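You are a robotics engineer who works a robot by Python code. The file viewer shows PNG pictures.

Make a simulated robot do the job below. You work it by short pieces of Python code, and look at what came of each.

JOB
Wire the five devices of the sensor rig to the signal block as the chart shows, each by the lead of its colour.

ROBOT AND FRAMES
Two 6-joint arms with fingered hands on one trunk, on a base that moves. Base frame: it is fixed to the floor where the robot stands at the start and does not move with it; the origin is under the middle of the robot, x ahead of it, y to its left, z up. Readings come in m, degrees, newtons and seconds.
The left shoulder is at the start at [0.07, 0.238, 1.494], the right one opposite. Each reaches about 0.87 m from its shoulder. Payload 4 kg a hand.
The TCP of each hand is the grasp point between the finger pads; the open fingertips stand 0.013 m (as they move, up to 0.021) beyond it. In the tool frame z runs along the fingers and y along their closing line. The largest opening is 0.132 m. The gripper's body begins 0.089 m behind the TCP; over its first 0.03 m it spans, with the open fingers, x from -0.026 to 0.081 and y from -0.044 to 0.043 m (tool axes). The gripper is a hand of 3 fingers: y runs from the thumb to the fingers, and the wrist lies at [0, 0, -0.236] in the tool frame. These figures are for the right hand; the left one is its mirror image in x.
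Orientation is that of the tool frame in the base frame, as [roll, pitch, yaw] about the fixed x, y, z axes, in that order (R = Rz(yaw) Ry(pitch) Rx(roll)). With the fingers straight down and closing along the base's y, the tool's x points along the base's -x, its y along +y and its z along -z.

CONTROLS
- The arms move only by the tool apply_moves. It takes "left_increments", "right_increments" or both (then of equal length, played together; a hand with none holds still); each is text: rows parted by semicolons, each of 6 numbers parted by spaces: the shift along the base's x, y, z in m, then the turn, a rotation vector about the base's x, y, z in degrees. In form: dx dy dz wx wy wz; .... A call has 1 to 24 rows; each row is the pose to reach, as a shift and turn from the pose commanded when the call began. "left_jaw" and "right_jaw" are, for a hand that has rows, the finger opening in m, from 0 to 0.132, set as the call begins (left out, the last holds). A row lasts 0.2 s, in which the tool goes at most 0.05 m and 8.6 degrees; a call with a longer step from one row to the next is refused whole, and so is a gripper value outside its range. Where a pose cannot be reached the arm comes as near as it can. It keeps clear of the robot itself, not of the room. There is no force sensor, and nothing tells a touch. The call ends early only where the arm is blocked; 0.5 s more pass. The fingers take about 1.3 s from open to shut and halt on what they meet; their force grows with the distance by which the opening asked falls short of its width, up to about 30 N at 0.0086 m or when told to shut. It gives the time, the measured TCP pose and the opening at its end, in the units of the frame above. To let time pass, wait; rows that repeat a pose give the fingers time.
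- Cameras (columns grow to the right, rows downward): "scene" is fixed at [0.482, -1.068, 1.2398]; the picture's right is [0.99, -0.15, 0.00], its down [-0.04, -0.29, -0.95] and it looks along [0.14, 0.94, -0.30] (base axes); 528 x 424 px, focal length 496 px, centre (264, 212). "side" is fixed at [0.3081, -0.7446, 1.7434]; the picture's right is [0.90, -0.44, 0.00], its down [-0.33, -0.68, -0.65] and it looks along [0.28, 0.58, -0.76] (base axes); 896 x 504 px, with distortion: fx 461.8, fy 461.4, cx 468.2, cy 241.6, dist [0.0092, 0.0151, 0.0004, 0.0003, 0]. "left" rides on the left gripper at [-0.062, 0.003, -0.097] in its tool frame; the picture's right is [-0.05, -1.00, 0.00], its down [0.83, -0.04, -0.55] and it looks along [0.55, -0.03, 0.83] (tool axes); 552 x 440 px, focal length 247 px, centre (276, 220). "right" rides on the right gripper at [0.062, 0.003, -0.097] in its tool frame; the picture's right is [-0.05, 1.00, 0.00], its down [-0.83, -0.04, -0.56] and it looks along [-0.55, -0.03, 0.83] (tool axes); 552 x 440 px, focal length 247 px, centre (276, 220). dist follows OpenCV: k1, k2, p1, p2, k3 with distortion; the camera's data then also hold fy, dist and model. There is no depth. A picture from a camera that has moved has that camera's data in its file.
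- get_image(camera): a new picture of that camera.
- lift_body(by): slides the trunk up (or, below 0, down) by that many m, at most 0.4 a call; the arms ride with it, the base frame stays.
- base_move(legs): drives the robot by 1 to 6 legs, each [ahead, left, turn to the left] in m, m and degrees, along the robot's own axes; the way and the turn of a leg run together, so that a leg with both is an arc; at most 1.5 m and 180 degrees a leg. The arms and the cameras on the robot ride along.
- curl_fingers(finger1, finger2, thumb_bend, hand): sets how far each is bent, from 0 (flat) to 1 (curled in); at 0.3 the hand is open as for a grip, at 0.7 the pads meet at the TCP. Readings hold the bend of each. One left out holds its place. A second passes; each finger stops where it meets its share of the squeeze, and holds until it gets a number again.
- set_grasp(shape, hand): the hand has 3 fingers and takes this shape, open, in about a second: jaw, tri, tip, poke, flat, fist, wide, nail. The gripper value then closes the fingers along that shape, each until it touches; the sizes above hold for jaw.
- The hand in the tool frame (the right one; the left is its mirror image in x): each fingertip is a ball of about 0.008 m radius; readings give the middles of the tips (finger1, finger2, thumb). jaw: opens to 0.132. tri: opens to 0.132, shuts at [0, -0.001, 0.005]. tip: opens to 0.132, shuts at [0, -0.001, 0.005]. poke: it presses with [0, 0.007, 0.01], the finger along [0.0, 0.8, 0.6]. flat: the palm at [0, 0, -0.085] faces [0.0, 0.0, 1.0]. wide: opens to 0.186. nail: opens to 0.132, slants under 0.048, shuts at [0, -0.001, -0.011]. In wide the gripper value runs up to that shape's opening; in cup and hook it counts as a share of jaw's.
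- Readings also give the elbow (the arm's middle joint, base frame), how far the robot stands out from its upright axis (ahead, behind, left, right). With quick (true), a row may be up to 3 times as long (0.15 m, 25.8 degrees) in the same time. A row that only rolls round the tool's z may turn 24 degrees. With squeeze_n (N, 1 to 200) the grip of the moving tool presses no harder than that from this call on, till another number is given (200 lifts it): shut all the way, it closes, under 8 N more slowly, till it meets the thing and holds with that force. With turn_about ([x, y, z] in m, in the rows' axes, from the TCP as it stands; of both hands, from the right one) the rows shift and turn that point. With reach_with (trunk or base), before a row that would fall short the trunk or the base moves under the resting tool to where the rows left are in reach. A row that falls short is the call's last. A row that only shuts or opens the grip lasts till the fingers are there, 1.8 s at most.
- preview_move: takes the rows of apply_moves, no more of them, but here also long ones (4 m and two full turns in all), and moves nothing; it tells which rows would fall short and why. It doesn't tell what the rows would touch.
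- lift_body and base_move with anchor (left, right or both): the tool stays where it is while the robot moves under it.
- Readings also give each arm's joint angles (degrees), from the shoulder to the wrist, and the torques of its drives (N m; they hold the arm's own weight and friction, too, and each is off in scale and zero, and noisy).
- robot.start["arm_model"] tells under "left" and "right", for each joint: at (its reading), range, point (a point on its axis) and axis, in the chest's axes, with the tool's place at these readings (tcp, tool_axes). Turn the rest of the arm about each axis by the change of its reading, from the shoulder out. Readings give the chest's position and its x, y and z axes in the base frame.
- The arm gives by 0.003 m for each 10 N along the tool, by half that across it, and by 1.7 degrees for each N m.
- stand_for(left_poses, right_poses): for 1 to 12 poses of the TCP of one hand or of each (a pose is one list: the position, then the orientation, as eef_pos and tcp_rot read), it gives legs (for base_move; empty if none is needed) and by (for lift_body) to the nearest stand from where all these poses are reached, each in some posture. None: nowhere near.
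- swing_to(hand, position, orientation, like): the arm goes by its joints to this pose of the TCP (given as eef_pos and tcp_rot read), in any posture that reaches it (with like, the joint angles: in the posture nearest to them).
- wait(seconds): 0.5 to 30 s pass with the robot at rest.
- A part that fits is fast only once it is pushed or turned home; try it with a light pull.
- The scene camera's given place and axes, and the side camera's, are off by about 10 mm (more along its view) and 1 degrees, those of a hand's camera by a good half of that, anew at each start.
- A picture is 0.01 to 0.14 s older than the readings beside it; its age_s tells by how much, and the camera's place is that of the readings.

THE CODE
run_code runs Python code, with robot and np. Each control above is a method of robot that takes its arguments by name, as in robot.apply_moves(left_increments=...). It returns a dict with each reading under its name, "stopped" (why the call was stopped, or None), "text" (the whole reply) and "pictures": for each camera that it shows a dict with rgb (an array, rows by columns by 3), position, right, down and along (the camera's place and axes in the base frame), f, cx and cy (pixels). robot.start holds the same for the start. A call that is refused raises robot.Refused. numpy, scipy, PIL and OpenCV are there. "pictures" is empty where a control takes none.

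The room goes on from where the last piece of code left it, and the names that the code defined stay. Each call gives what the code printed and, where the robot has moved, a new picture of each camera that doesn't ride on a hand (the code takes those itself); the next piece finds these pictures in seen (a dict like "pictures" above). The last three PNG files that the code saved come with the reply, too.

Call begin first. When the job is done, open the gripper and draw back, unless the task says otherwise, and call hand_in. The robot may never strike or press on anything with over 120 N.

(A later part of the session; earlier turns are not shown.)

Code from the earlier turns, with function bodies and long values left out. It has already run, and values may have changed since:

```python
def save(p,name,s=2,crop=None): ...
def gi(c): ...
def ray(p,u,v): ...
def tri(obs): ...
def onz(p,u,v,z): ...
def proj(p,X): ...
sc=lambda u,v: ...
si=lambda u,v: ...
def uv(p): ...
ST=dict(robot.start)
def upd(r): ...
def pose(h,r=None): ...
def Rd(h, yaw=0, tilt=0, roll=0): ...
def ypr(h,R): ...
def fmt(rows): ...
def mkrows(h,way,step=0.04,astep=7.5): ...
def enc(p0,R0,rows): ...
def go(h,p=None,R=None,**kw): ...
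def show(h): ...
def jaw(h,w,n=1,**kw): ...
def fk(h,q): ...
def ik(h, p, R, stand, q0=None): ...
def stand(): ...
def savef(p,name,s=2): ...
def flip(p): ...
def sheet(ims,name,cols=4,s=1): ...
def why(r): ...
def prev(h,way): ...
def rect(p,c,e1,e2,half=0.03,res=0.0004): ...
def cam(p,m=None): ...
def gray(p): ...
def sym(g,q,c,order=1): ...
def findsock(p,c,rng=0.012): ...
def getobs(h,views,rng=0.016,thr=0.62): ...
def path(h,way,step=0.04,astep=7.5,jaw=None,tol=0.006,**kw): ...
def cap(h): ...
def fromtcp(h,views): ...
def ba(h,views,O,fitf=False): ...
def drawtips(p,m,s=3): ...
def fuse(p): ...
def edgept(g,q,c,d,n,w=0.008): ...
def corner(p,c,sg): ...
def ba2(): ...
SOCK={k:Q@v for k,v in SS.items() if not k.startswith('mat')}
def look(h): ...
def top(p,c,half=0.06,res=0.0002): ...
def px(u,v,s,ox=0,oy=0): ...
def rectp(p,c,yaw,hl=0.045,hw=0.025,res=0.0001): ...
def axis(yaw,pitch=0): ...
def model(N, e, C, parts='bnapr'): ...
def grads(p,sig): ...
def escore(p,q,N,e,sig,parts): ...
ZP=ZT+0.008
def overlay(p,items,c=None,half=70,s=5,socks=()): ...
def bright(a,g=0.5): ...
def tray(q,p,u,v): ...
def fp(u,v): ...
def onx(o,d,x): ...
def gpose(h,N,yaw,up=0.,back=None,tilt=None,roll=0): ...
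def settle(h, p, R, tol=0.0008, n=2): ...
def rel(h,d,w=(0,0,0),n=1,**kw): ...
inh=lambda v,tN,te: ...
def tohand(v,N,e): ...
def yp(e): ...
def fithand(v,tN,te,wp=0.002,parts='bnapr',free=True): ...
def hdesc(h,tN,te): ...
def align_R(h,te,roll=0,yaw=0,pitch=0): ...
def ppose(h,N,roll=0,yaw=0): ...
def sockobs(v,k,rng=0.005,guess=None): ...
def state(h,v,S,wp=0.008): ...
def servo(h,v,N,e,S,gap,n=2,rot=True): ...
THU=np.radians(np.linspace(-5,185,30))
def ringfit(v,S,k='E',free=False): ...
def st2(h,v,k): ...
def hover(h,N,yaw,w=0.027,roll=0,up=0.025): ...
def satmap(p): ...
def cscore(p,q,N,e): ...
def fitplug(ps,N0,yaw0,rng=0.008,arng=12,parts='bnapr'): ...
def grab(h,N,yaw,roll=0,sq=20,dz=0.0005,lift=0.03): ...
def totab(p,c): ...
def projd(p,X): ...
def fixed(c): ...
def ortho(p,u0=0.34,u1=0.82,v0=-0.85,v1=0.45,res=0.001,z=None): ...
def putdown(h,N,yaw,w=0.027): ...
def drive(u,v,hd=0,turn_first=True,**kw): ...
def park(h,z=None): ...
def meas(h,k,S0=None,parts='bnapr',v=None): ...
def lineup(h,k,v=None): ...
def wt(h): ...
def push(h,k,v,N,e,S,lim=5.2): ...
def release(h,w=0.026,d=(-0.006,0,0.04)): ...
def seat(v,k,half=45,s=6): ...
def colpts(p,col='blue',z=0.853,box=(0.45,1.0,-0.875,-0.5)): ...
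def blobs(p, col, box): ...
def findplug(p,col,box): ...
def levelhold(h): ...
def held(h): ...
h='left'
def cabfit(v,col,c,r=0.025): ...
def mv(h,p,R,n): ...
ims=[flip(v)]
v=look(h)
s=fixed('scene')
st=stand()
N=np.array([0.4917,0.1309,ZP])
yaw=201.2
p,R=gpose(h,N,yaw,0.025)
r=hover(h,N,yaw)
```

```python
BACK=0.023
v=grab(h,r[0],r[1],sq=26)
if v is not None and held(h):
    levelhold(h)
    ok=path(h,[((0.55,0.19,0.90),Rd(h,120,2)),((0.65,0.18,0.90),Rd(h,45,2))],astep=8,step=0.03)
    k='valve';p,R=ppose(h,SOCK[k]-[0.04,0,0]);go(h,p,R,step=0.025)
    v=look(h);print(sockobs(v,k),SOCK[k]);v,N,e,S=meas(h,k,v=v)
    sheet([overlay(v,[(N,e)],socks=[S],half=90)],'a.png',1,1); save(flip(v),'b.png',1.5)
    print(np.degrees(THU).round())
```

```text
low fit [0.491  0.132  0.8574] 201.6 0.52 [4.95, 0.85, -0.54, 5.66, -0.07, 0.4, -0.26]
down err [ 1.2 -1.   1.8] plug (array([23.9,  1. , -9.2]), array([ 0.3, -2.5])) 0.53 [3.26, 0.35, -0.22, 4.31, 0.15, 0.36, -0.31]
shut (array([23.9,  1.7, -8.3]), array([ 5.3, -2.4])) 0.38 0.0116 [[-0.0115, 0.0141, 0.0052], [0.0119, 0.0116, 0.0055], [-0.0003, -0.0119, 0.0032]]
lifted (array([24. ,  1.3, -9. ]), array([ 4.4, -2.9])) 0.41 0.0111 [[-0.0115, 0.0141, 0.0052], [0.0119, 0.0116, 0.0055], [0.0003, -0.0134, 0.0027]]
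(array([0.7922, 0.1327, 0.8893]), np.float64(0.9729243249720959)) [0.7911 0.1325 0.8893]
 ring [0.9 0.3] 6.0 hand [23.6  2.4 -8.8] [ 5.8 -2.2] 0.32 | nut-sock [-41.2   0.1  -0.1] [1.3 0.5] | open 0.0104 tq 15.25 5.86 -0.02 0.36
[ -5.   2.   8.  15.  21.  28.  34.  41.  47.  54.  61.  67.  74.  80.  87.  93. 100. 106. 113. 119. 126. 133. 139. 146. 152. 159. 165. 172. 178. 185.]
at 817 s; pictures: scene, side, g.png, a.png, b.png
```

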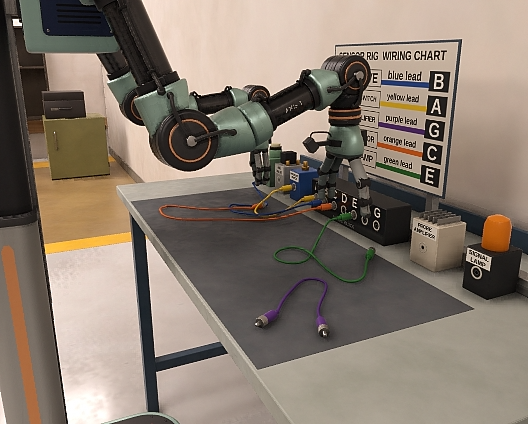

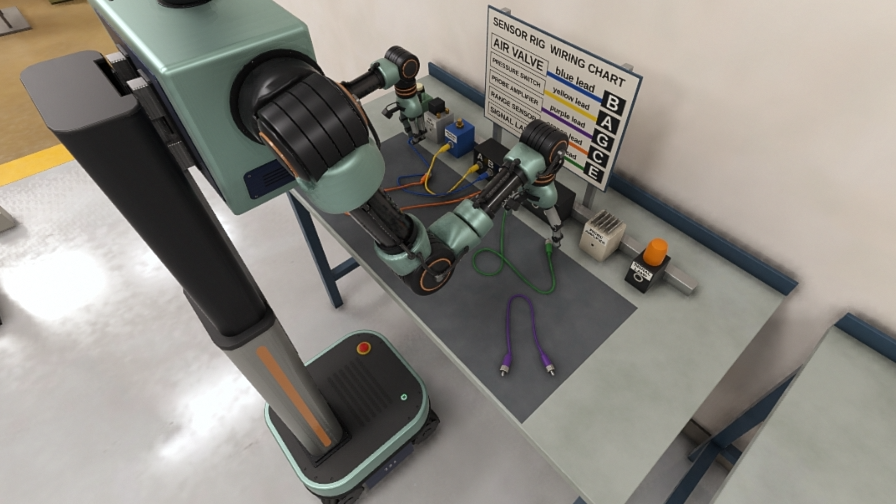

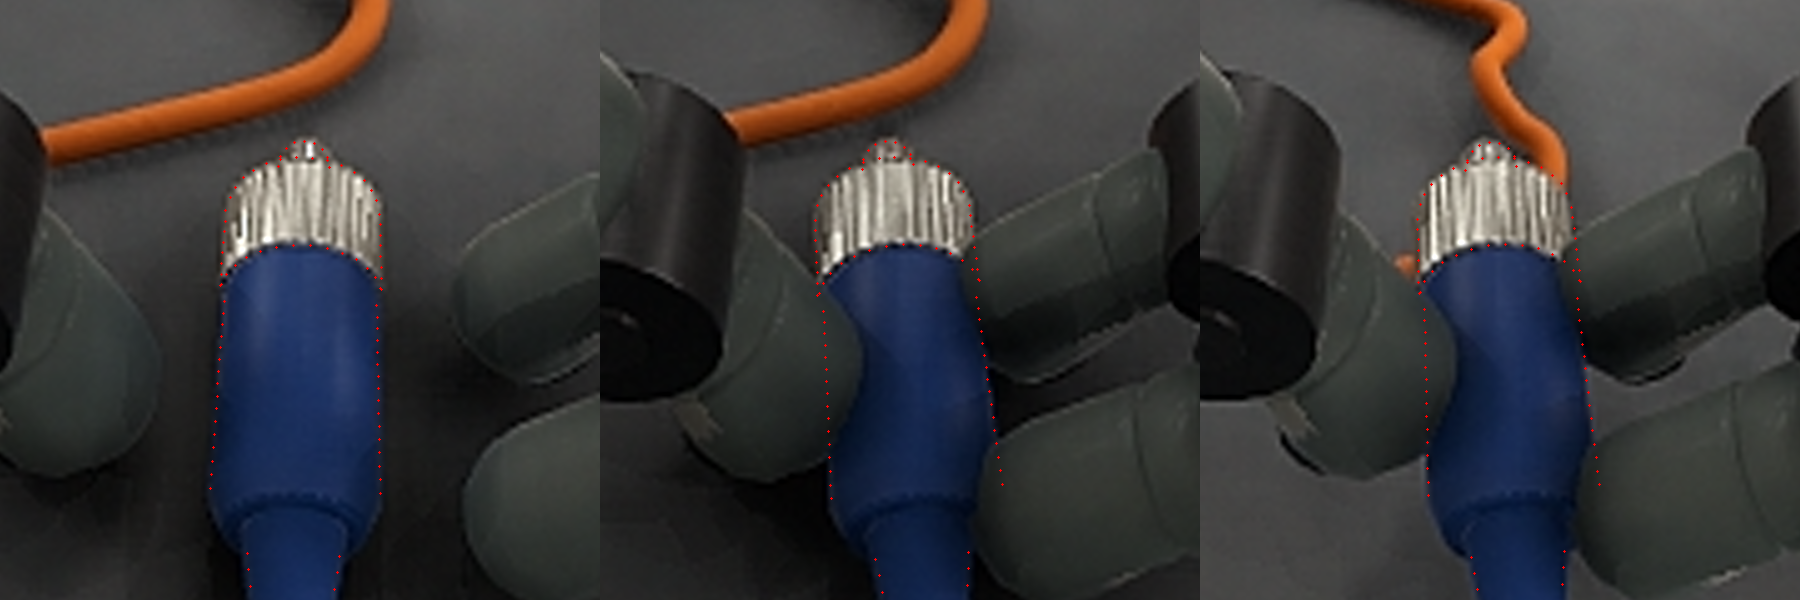

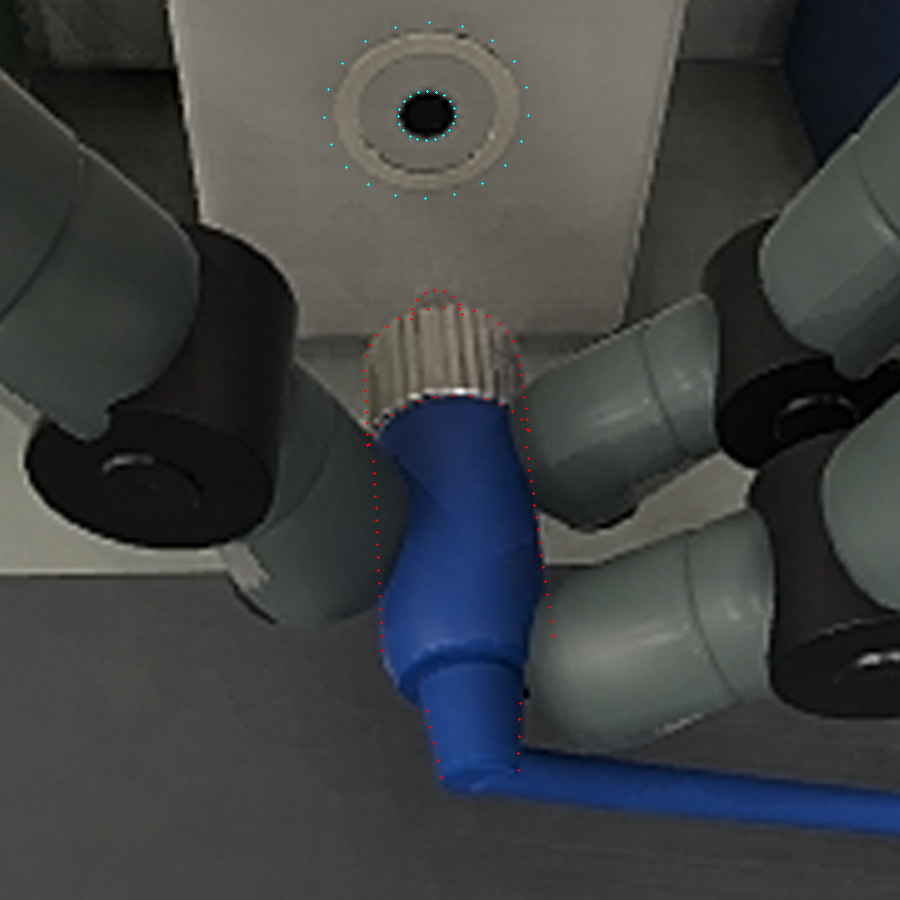

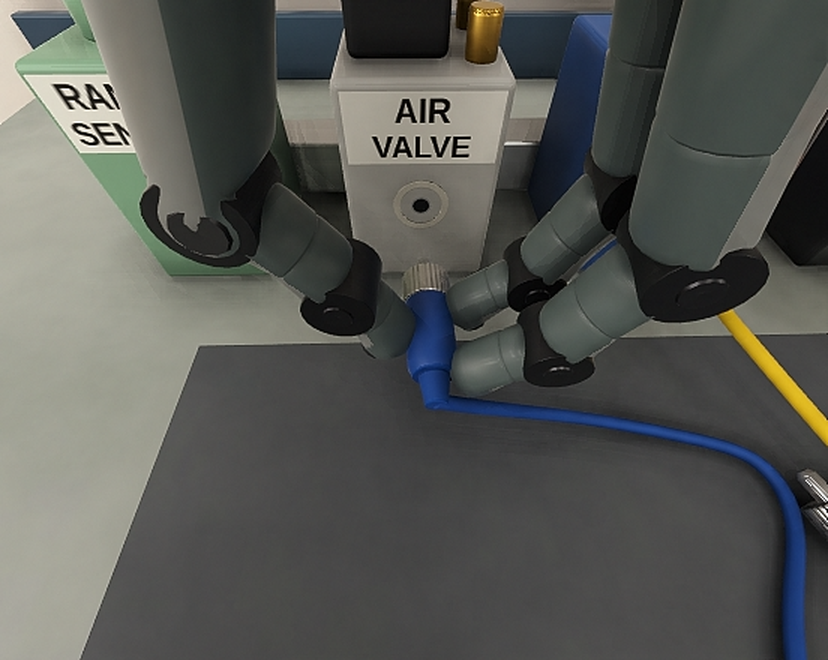

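```python
_rf0=globals().get('_rf0',ringfit)
RM={'mode':'hole'}
def ringfit(v,S,k='E',free=False):
    if k in('valve','amp','range'):
        if RM['mode']=='ring': return _rf0(v,S,'E')
        if RM['mode']=='fixed': return np.array(RM['S']),0.
    return _rf0(v,S,k,free)
Sr,sr=_rf0(v,SOCK[k],'E'); print('ring only',(Sr-S)*1e3,sr)
good=np.abs(Sr-S).max()<0.0008 and sr>0.7
Z=np.array([0,0,0.0003])
v=servo(h,v,N,e,S+Z,0.024);v,N,e,S=meas(h,k,S,v=v)
Sr,sr=_rf0(v,S,'E'); print('ring only',(Sr-S)*1e3,sr); good=good and np.abs(Sr-S).max()<0.0008
RM.update(mode='ring' if good else 'fixed',S=S); print(RM)
d=S+Z-N;rel(h,(d[0]-0.0135,d[1]*0.8,d[2]*0.6),n=2);v,N,e,S=meas(h,k,S)
d=S+Z-N
if abs(d[1])>0.0007 or abs(d[2])>0.001:
    rel(h,(0.001,d[1]*0.8,d[2]*0.6),n=1);v,N,e,S=meas(h,k,S)
if np.abs((S-N)[1:]).max()<0.0013: ok=push(h,k,v,N,e,S)
else: save(overlay(v,[(N,e)],socks=[S],half=60),'g.png',1)
```

```text
ring only [0.5448 0.0841 0.    ] 1.4323226422093391
 ring [-0.4  0.7] 5.2 hand [23.6  2.4 -8.8] [ 5.9 -2.1] 0.34 | nut-sock [-24.5  -0.4  -0.1] [0.1 0.1] | open 0.0104 tq 16.45 5.88 -0.01 0.35
ring only [0.5224 0.1958 0.    ] 1.309528681233508
{'mode': 'ring', 'S': array([0.7907, 0.1332, 0.8893])}
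 ring [0.1 0.1] 1.1 hand [23.7  2.4 -8.5] [ 5.8 -1.5] 0.36 | nut-sock [-13.2   1.    0.2] [0.1 0.7] | open 0.0105 tq 17.04 5.95 -0.07 0.39
 ring [-0.4 -0.5] 1.3 hand [23.8  2.2 -8.6] [ 5.4 -1.1] 0.38 | nut-sock [-10.9  -0.1   0.6] [-0.5  1.1] | open 0.0105 tq 17.06 5.88 -0.03 0.39
 ring [-0.8  0.1] 1.4 hand [23.3  2.2 -9.1] [ 5.5 -3.1] 0.36 | nut-sock [-7.4  0.1  0.2] [-0.4 -1.1] | open 0.0108 tq 19.39 6.24 -0.24 1.2
 ring [ 0.6 -0. ] 1.2 hand [23.2  2.  -9.1] [ 5.3 -2.7] 0.36 | nut-sock [-5.  -0.   0.2] [-0.6 -1. ] | open 0.0109 tq 22.89 7.47 -0.28 2.74
 ring [0.5 0.6] 1.3 hand [23.1  2.1 -8.8] [ 5.4 -2.4] 0.35 | nut-sock [-4.1 -0.  -0.1] [-0.5 -0.7] | open 0.0109 tq 24.61 7.91 -0.41 3.59
 ring [ 1.4 -0. ] 0.9 hand [23.2  2.4 -8.4] [ 6.1 -1.6] 0.32 | nut-sock [-0.4  0.   0.9] [0.3 0.2] | open 0.0113 tq 23.34 7.64 -0.29 3.24
 ring [ 1.4 -0. ] 0.9 hand [23.1  2.4 -8.4] [ 6.  -1.5] 0.33 | nut-sock [-0.5  0.   0.9] [0.2 0.1] | open 0.0113 tq 24.19 7.57 -0.17 3.45
over 0.008969528694219901
 ring [ 1.6 -0.1] 1.0 hand [23.3  2.4 -8.6] [ 6.  -2.1] 0.32 | nut-sock [-0.8  0.1  1.3] [ 0.1 -0. ] | open 0.0112 tq 19.86 6.88 -0.31 0.8
 ring [1.6 0.1] 0.8 hand [23.7  2.5 -9.1] [ 5.8 -2.6] 0.32 | nut-sock [-1.1 -0.3  1.7] [-0.1 -0.2] | open 0.0107 tq 15.33 5.14 -0.16 -1.11
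unloaded -0.5800000000000001
HOME
at 833 s; pictures: scene, side, g.png
```

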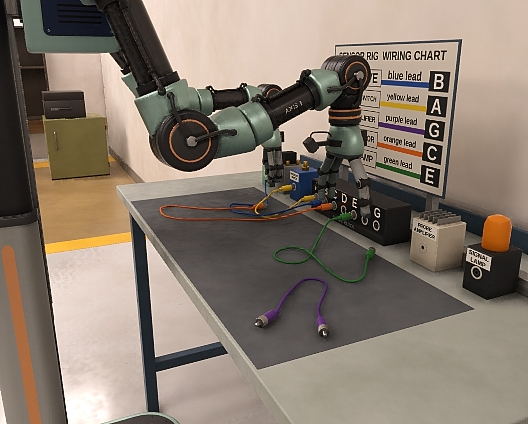

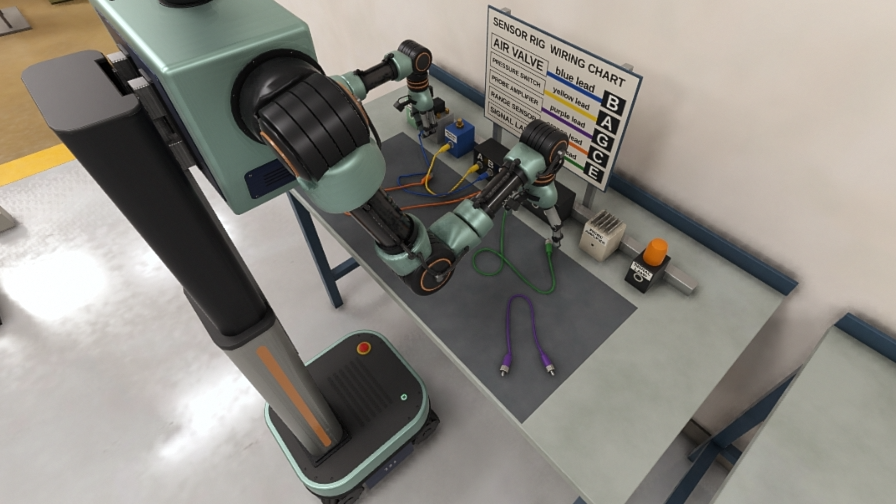

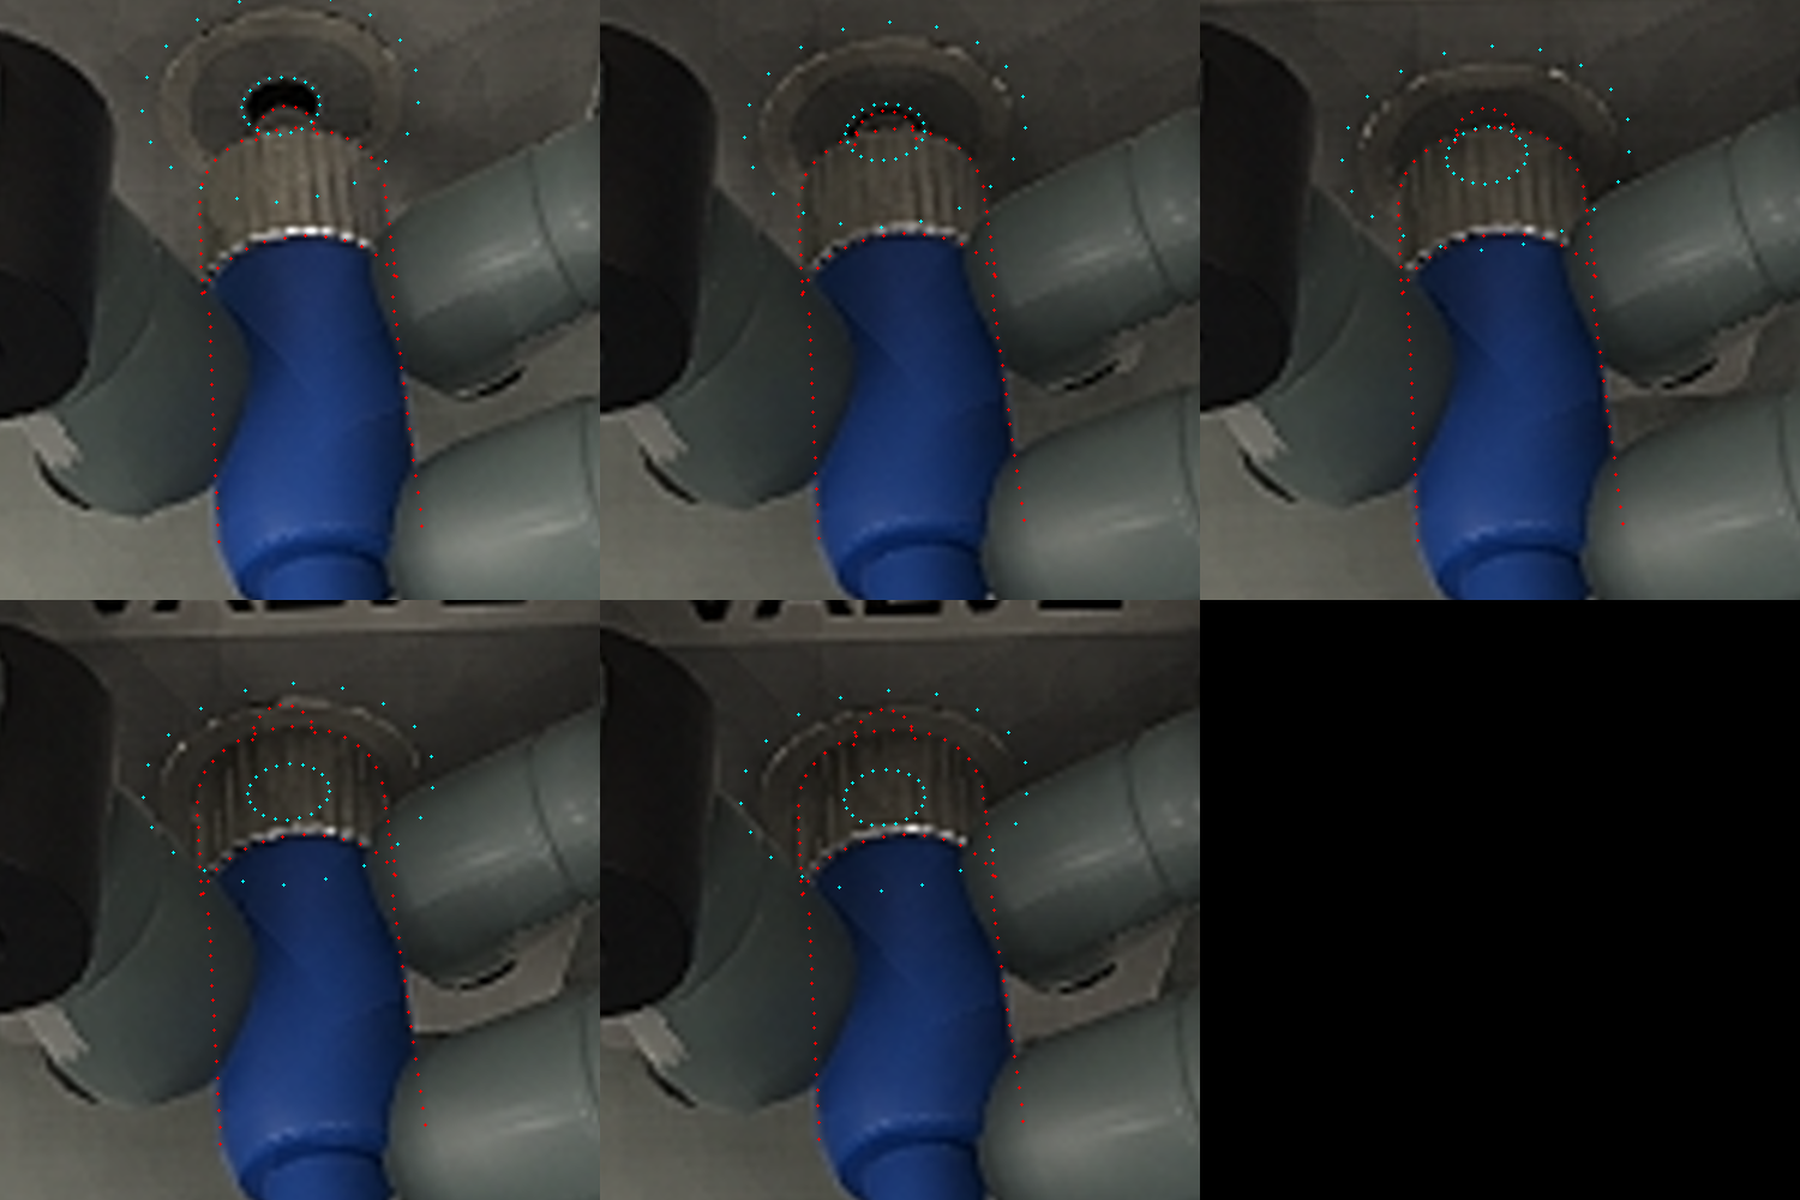

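```python
release(h); v=look(h); a=seat(v,'valve'); RM['mode']='hole'
go(h,(0.62,0.075,0.96),Rd(h,0,3),jaw=0.09)
v=look(h); show(h)
save(a,'a.png',1); save(flip(v),'b.png',1.5)
save(ortho(v,0.5,0.85,-0.15,0.3,0.0005),'c.png',1)
print(findplug(v,'orange',(0.55,0.76,-0.06,0.1)))
```

```text
valve seat: gap -1.1 mm yaw 0.3 pitch 1.6 score 0.57 [0.1 0.8 0. ]
short by 0.011510802583784098 ["left hand out of reach, approached as far as the arm can: row 4 (row 4: the arm would meet the robot's body; short by 0.011 m and 0.0 degrees)", "left joints allow a turn about the tool's z of: [80.0, -260.0]"]
left [0.6304 0.0775 0.9621] [-0.6  3.1  0.1] open 0.0879 q [4.3, -10.0, 0.0, 108.6, -10.6, -109.5, -93.5] t 838.4
[(array([0.6848, 0.0031, 0.8574]), np.float64(13.527388072438319), np.float64(0.6370664113177906))]
at 838 s; pictures: scene, side, a.png, b.png, c.png
```

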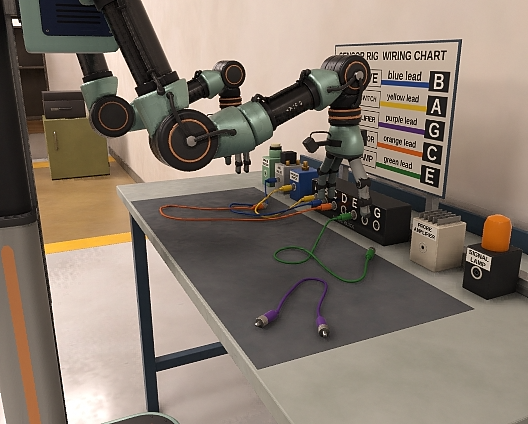

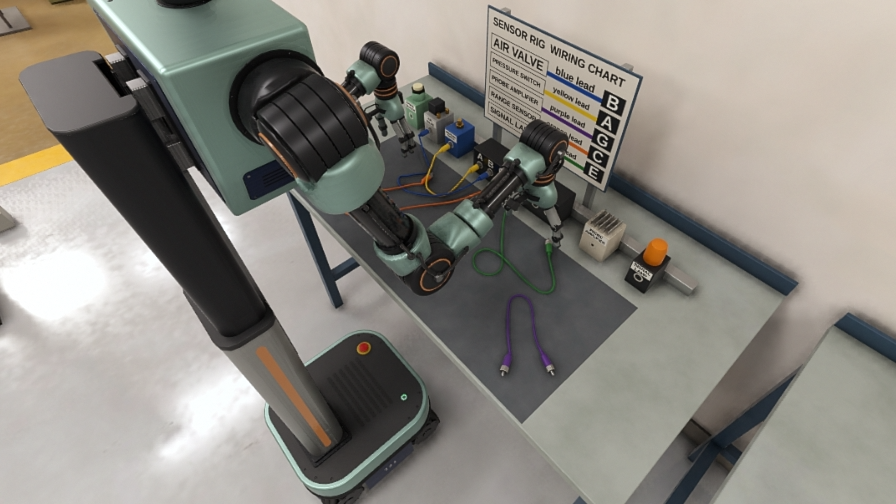

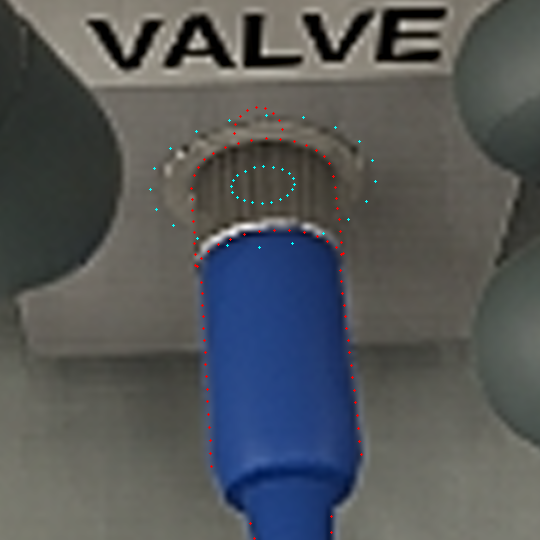

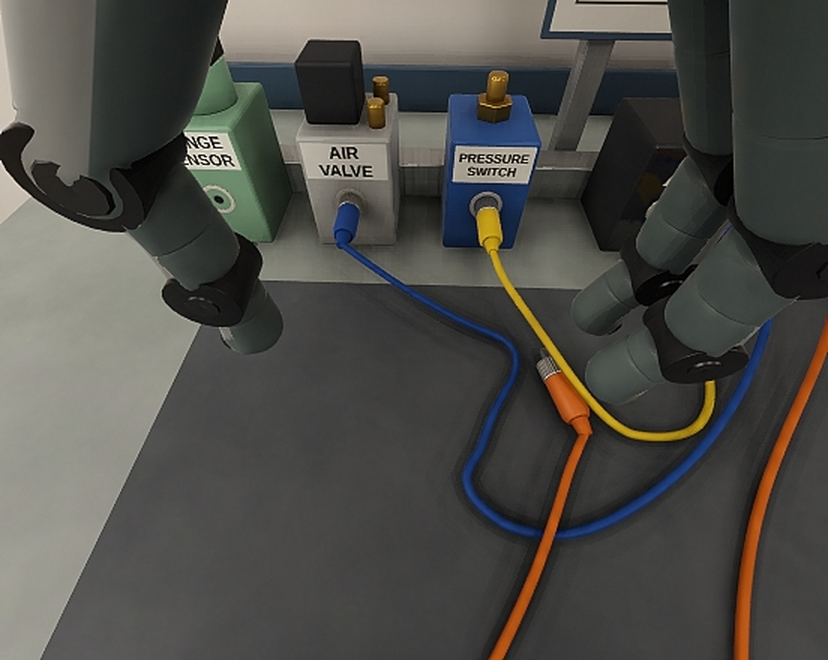

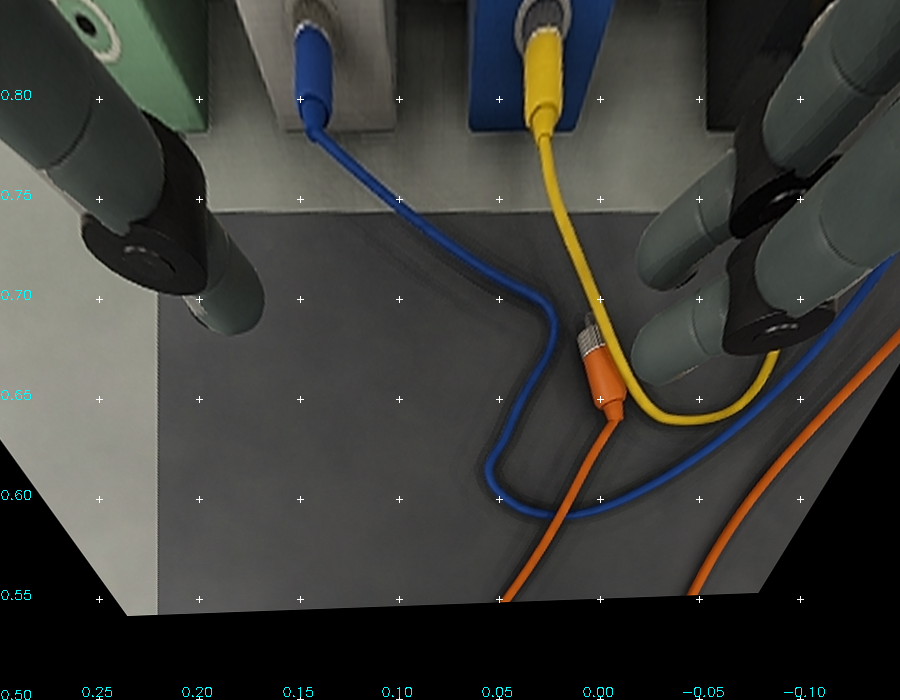

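```python
drive(0.17,-0.21,0)
go(h,(0.555,0.044,0.89),Rd(h,-33,0),jaw=0.022)
v=look(h); show(h); c,y,n=cabfit(v,'orange',(0.555,0.044),0.015); print(c,y,n)
save(flip(v),'a.png',1.5)
```

```text
stand [ 0.1716 -0.2097  0.1578  1.4167]
left [0.5538 0.0447 0.8907] [-33.1   0.1  -0.1] open 0.0217 q [-5.8, 4.0, 0.0, 107.1, 4.2, -101.0, -121.9] t 842.6
[0.5538 0.0423] -35.695896815816006 412
at 843 s; pictures: scene, side, a.png
```

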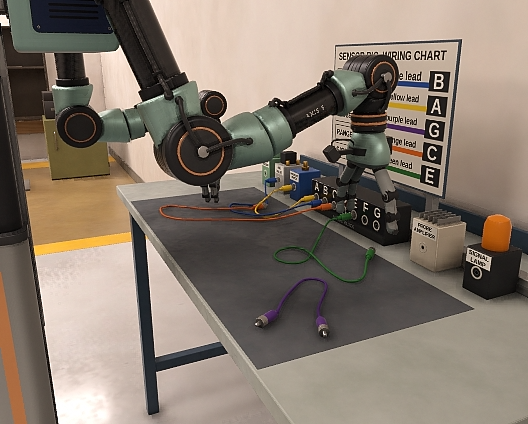

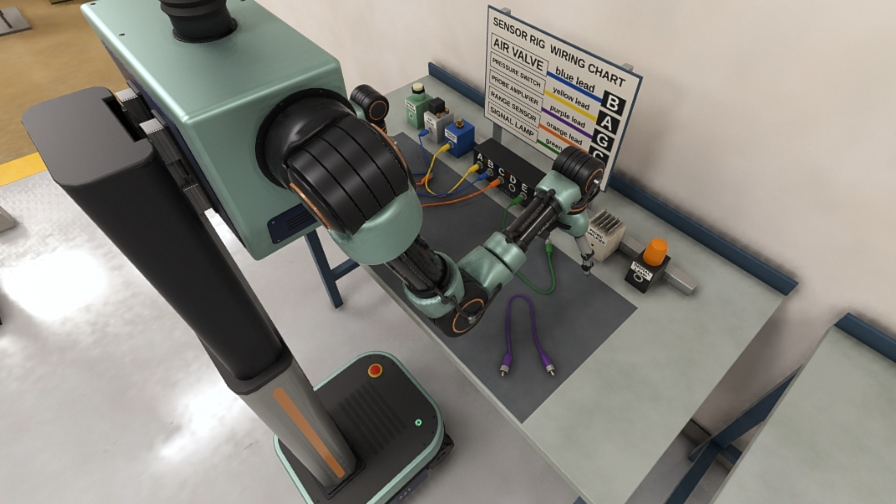

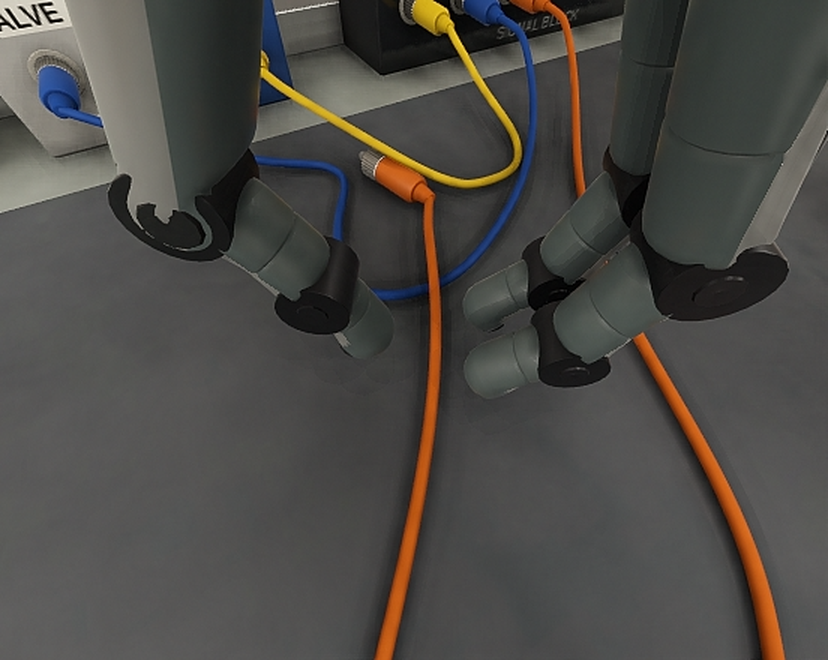

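```python
mv(h,(c[0],c[1],0.8635),Rd(h,-35,0),4)
jaw(h,0.0,n=3,squeeze_n=10); rel(h,(0,0,-0.0015),n=2); v=look(h); ims=[flip(v)]; show(h); print(ST[h+'_fingertips'],ST[h+'_joint torques'])
rel(h,(-0.036,0.022,0),n=7); upd(robot.wait(seconds=1)); v=look(h); ims.append(flip(v)); show(h); print(ST[h+'_fingertips'],ST[h+'_joint torques'])
sheet(ims,'a.png',2,1.5)
save(ortho(v,0.48,0.8,-0.12,0.2,0.0005),'c.png',1)
print(findplug(v,'orange',(0.58,0.76,-0.04,0.1)))
```

```text
left [0.556  0.042  0.8645] [-35.    0.1   0.2] open 0.0001 q [-5.8, 2.9, 0.0, 102.2, 2.9, -96.2, -124.5] t 846.6
[[-0.0123, 0.0003, 0.0051], [0.0122, 0.0001, 0.005], [0.0004, -0.0045, 0.0039]] [6.16, 1.36, -0.57, 3.88, -0.37, 0.52, -0.31]
left [0.5215 0.0637 0.8649] [-34.9   0.2   0.2] open 0.0001 q [-12.3, 8.2, 0.0, 107.9, 8.0, -95.1, -122.6] t 850.0
[[-0.0123, 0.0003, 0.0051], [0.0117, -0.0011, 0.0046], [0.0004, -0.0045, 0.0039]] [2.54, 1.45, -0.38, 3.02, -0.3, -0.26, -0.2]
[(array([0.6544, 0.0199, 0.8574]), np.float64(-33.99501815320021), np.float64(0.5737010709544215))]
at 850 s; pictures: scene, side, a.png, c.png
```

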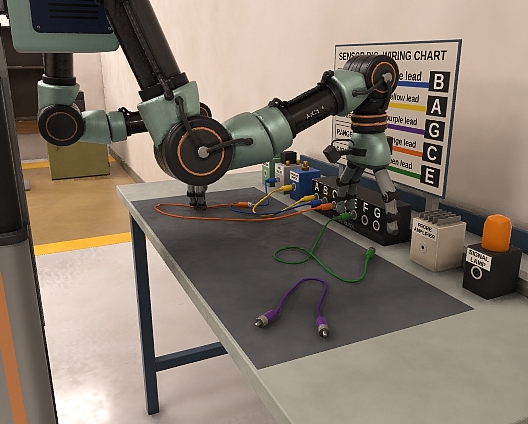

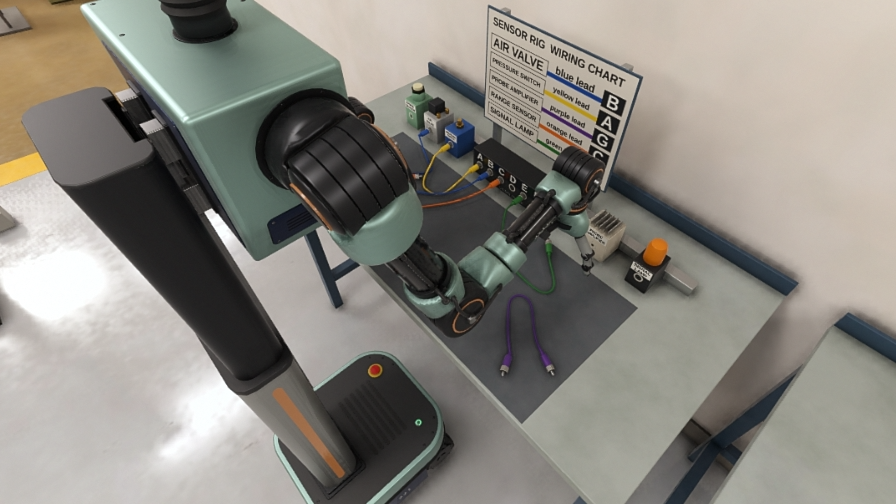

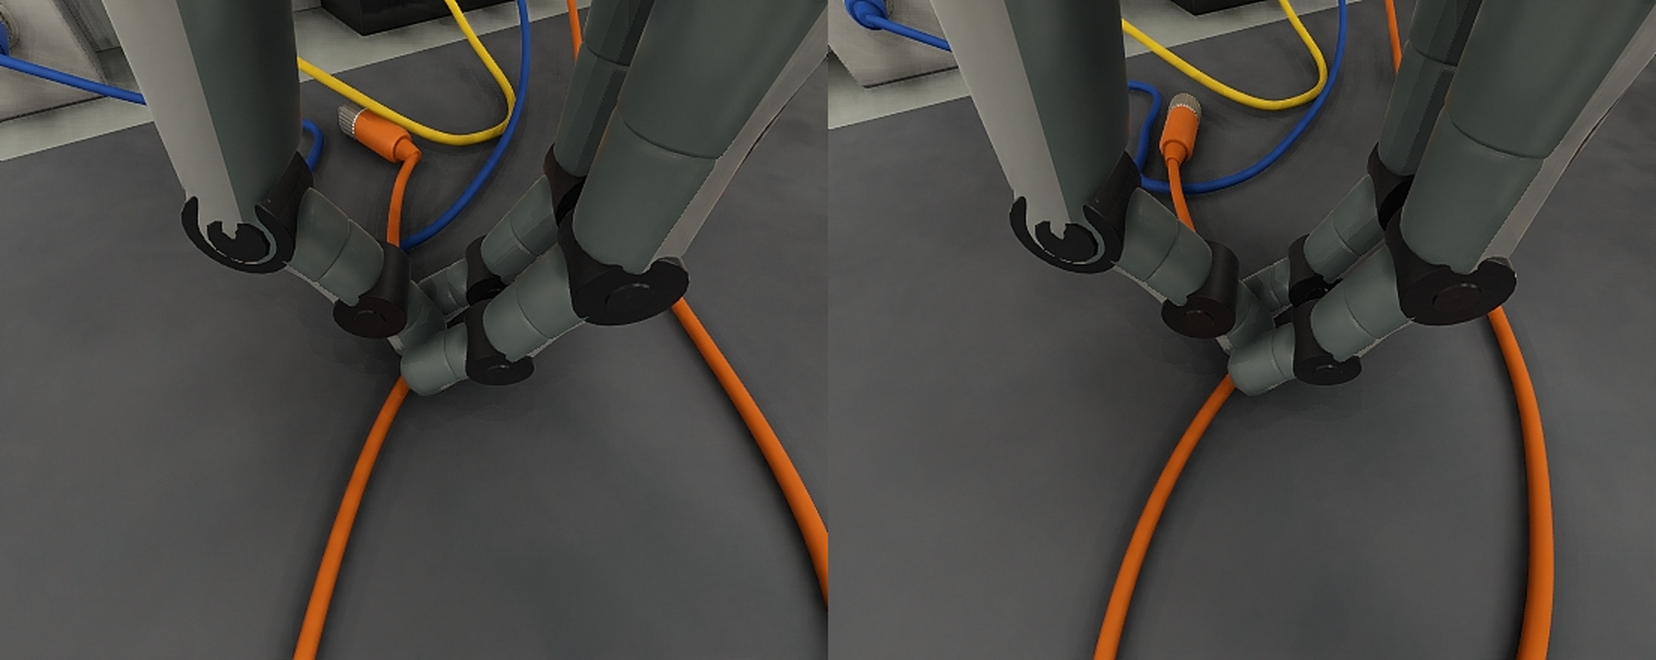

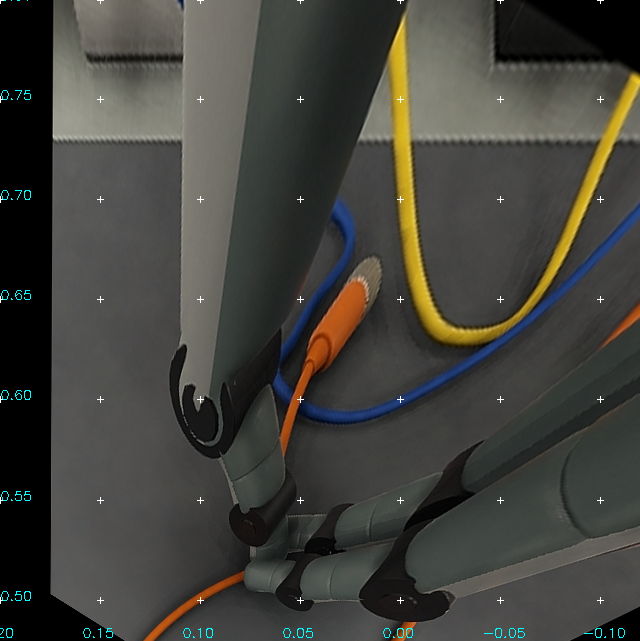

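```python
mv(h,(0.522,0.135,0.8635),Rd(h,-55,0),9); v=look(h); ims=[flip(v)]; show(h)
mv(h,(0.53,0.215,0.8635),Rd(h,-65,0),9); v=look(h); ims.append(flip(v)); show(h); print(ST[h+'_fingertips'],ST[h+'_joint torques'])
sheet(ims,'a.png',2,1.5)
save(ortho(v,0.42,0.8,-0.08,0.3,0.0005),'c.png',1)
print(findplug(v,'orange',(0.52,0.76,0.02,0.2)))
```

```text
left [0.5202 0.1355 0.863 ] [-55.   -0.1   0.2] open 0.0001 q [-12.9, 23.5, 0.0, 104.9, 22.7, -90.6, -139.4] t 852.7
left [0.5288 0.2152 0.8642] [-64.8  -0.   -0.1] open 0.0001 q [-11.4, 36.5, 0.0, 96.5, 36.0, -83.9, -151.0] t 855.4
[[-0.0123, 0.0003, 0.0051], [0.0117, -0.0011, 0.0046], [-0.0002, -0.0053, 0.0024]] [4.13, 6.02, -0.23, 1.82, -0.93, 0.4, -0.26]
[(array([0.5971, 0.0964, 0.8574]), np.float64(-82.67953649631204), np.float64(0.6414522567008744))]
at 855 s; pictures: scene, side, a.png, c.png
```

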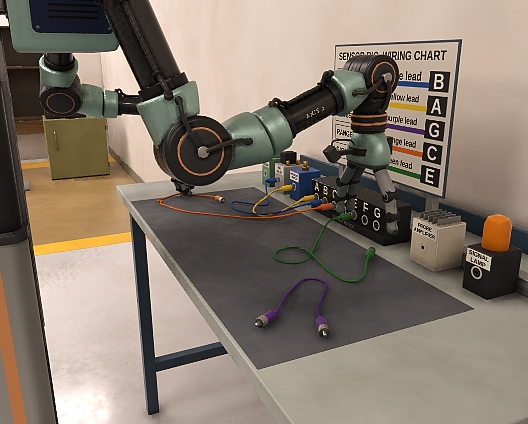

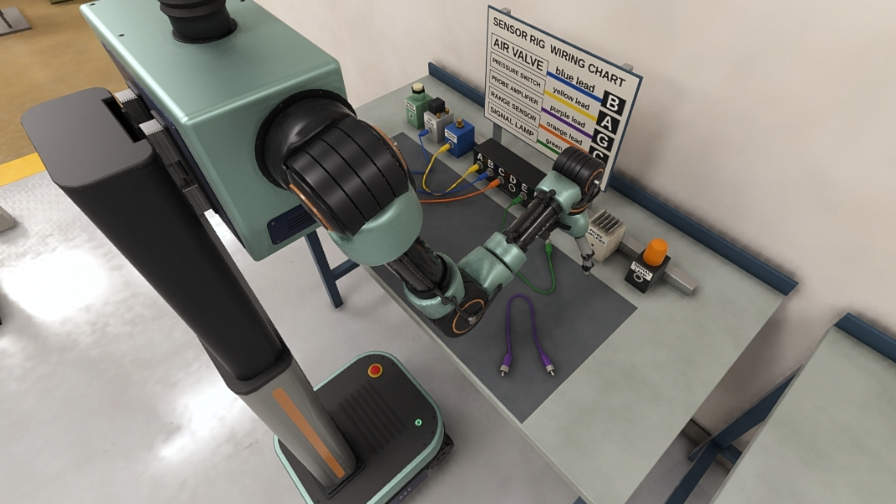

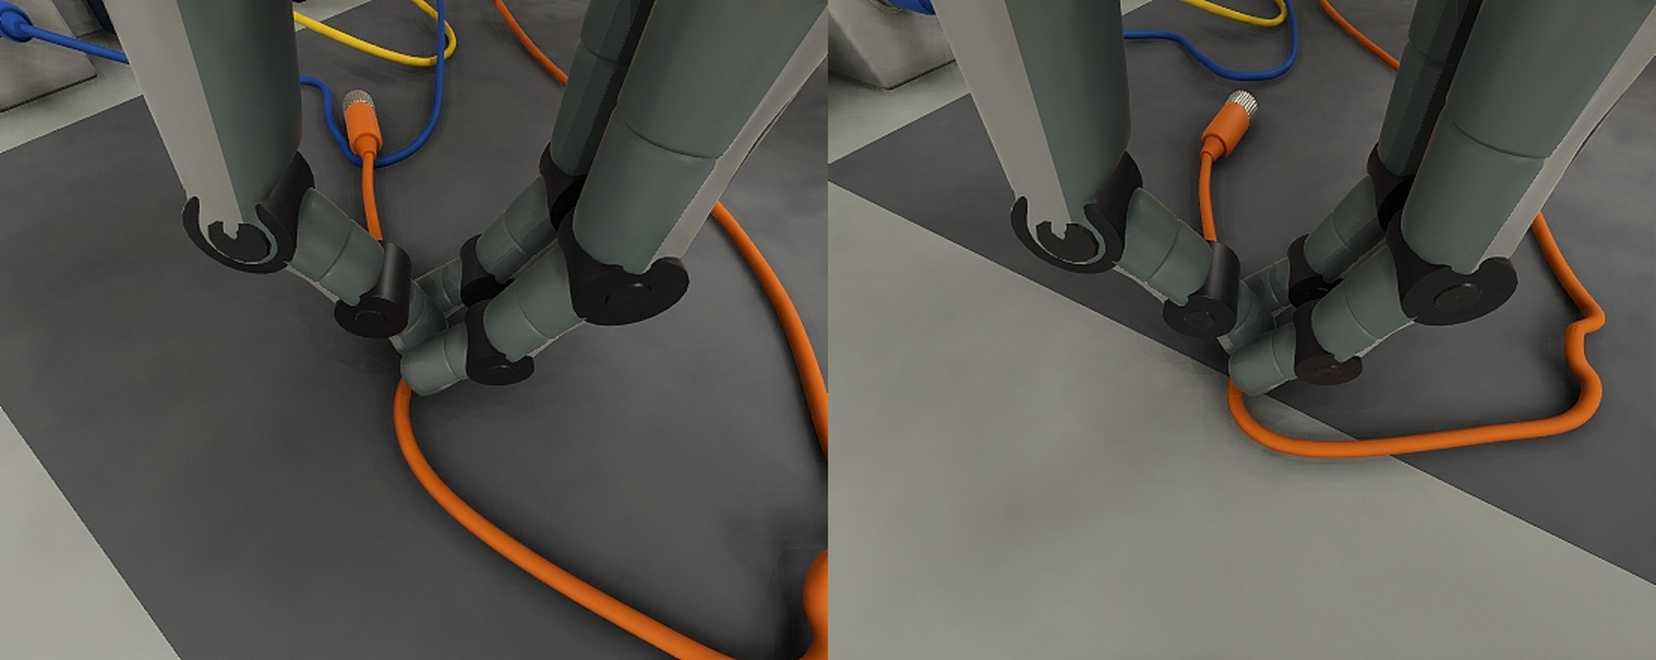

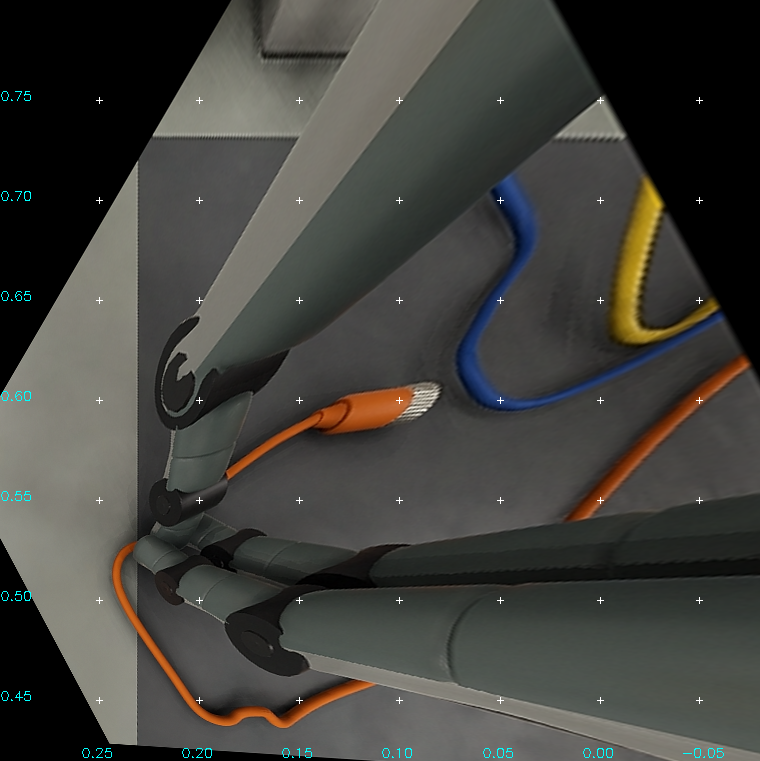

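```python
mv(h,(0.49,0.225,0.8635),Rd(h,-45,0),6); v=look(h); ims=[flip(v)]; print(findplug(v,'orange',(0.52,0.76,0.02,0.25))[:1])
jaw(h,0.025,n=2,squeeze_n=20); rel(h,(0,0,0.045),n=4); go(h,(0.53,0.18,0.94),Rd(h,-35,3),jaw=0.07)
for i in range(3):
    v=look(h); c=findplug(v,'orange',(0.45,0.78,0.02,0.42)); print(ST['time'],c[:1]); upd(robot.wait(seconds=1))
ims.append(flip(v)); sheet(ims,'a.png',2,1.5)
```

```text
[]
862.5 [(array([0.5842, 0.126 , 0.8574]), np.float64(-88.73759082114395), np.float64(0.6750944177498648))]
864.0 [(array([0.5842, 0.1259, 0.8574]), np.float64(-88.70281955938007), np.float64(0.6560004390348079))]
865.5 [(array([0.5842, 0.1259, 0.8574]), np.float64(-88.70723049747127), np.float64(0.6764421484355665))]
at 867 s; pictures: scene, side, a.png
```

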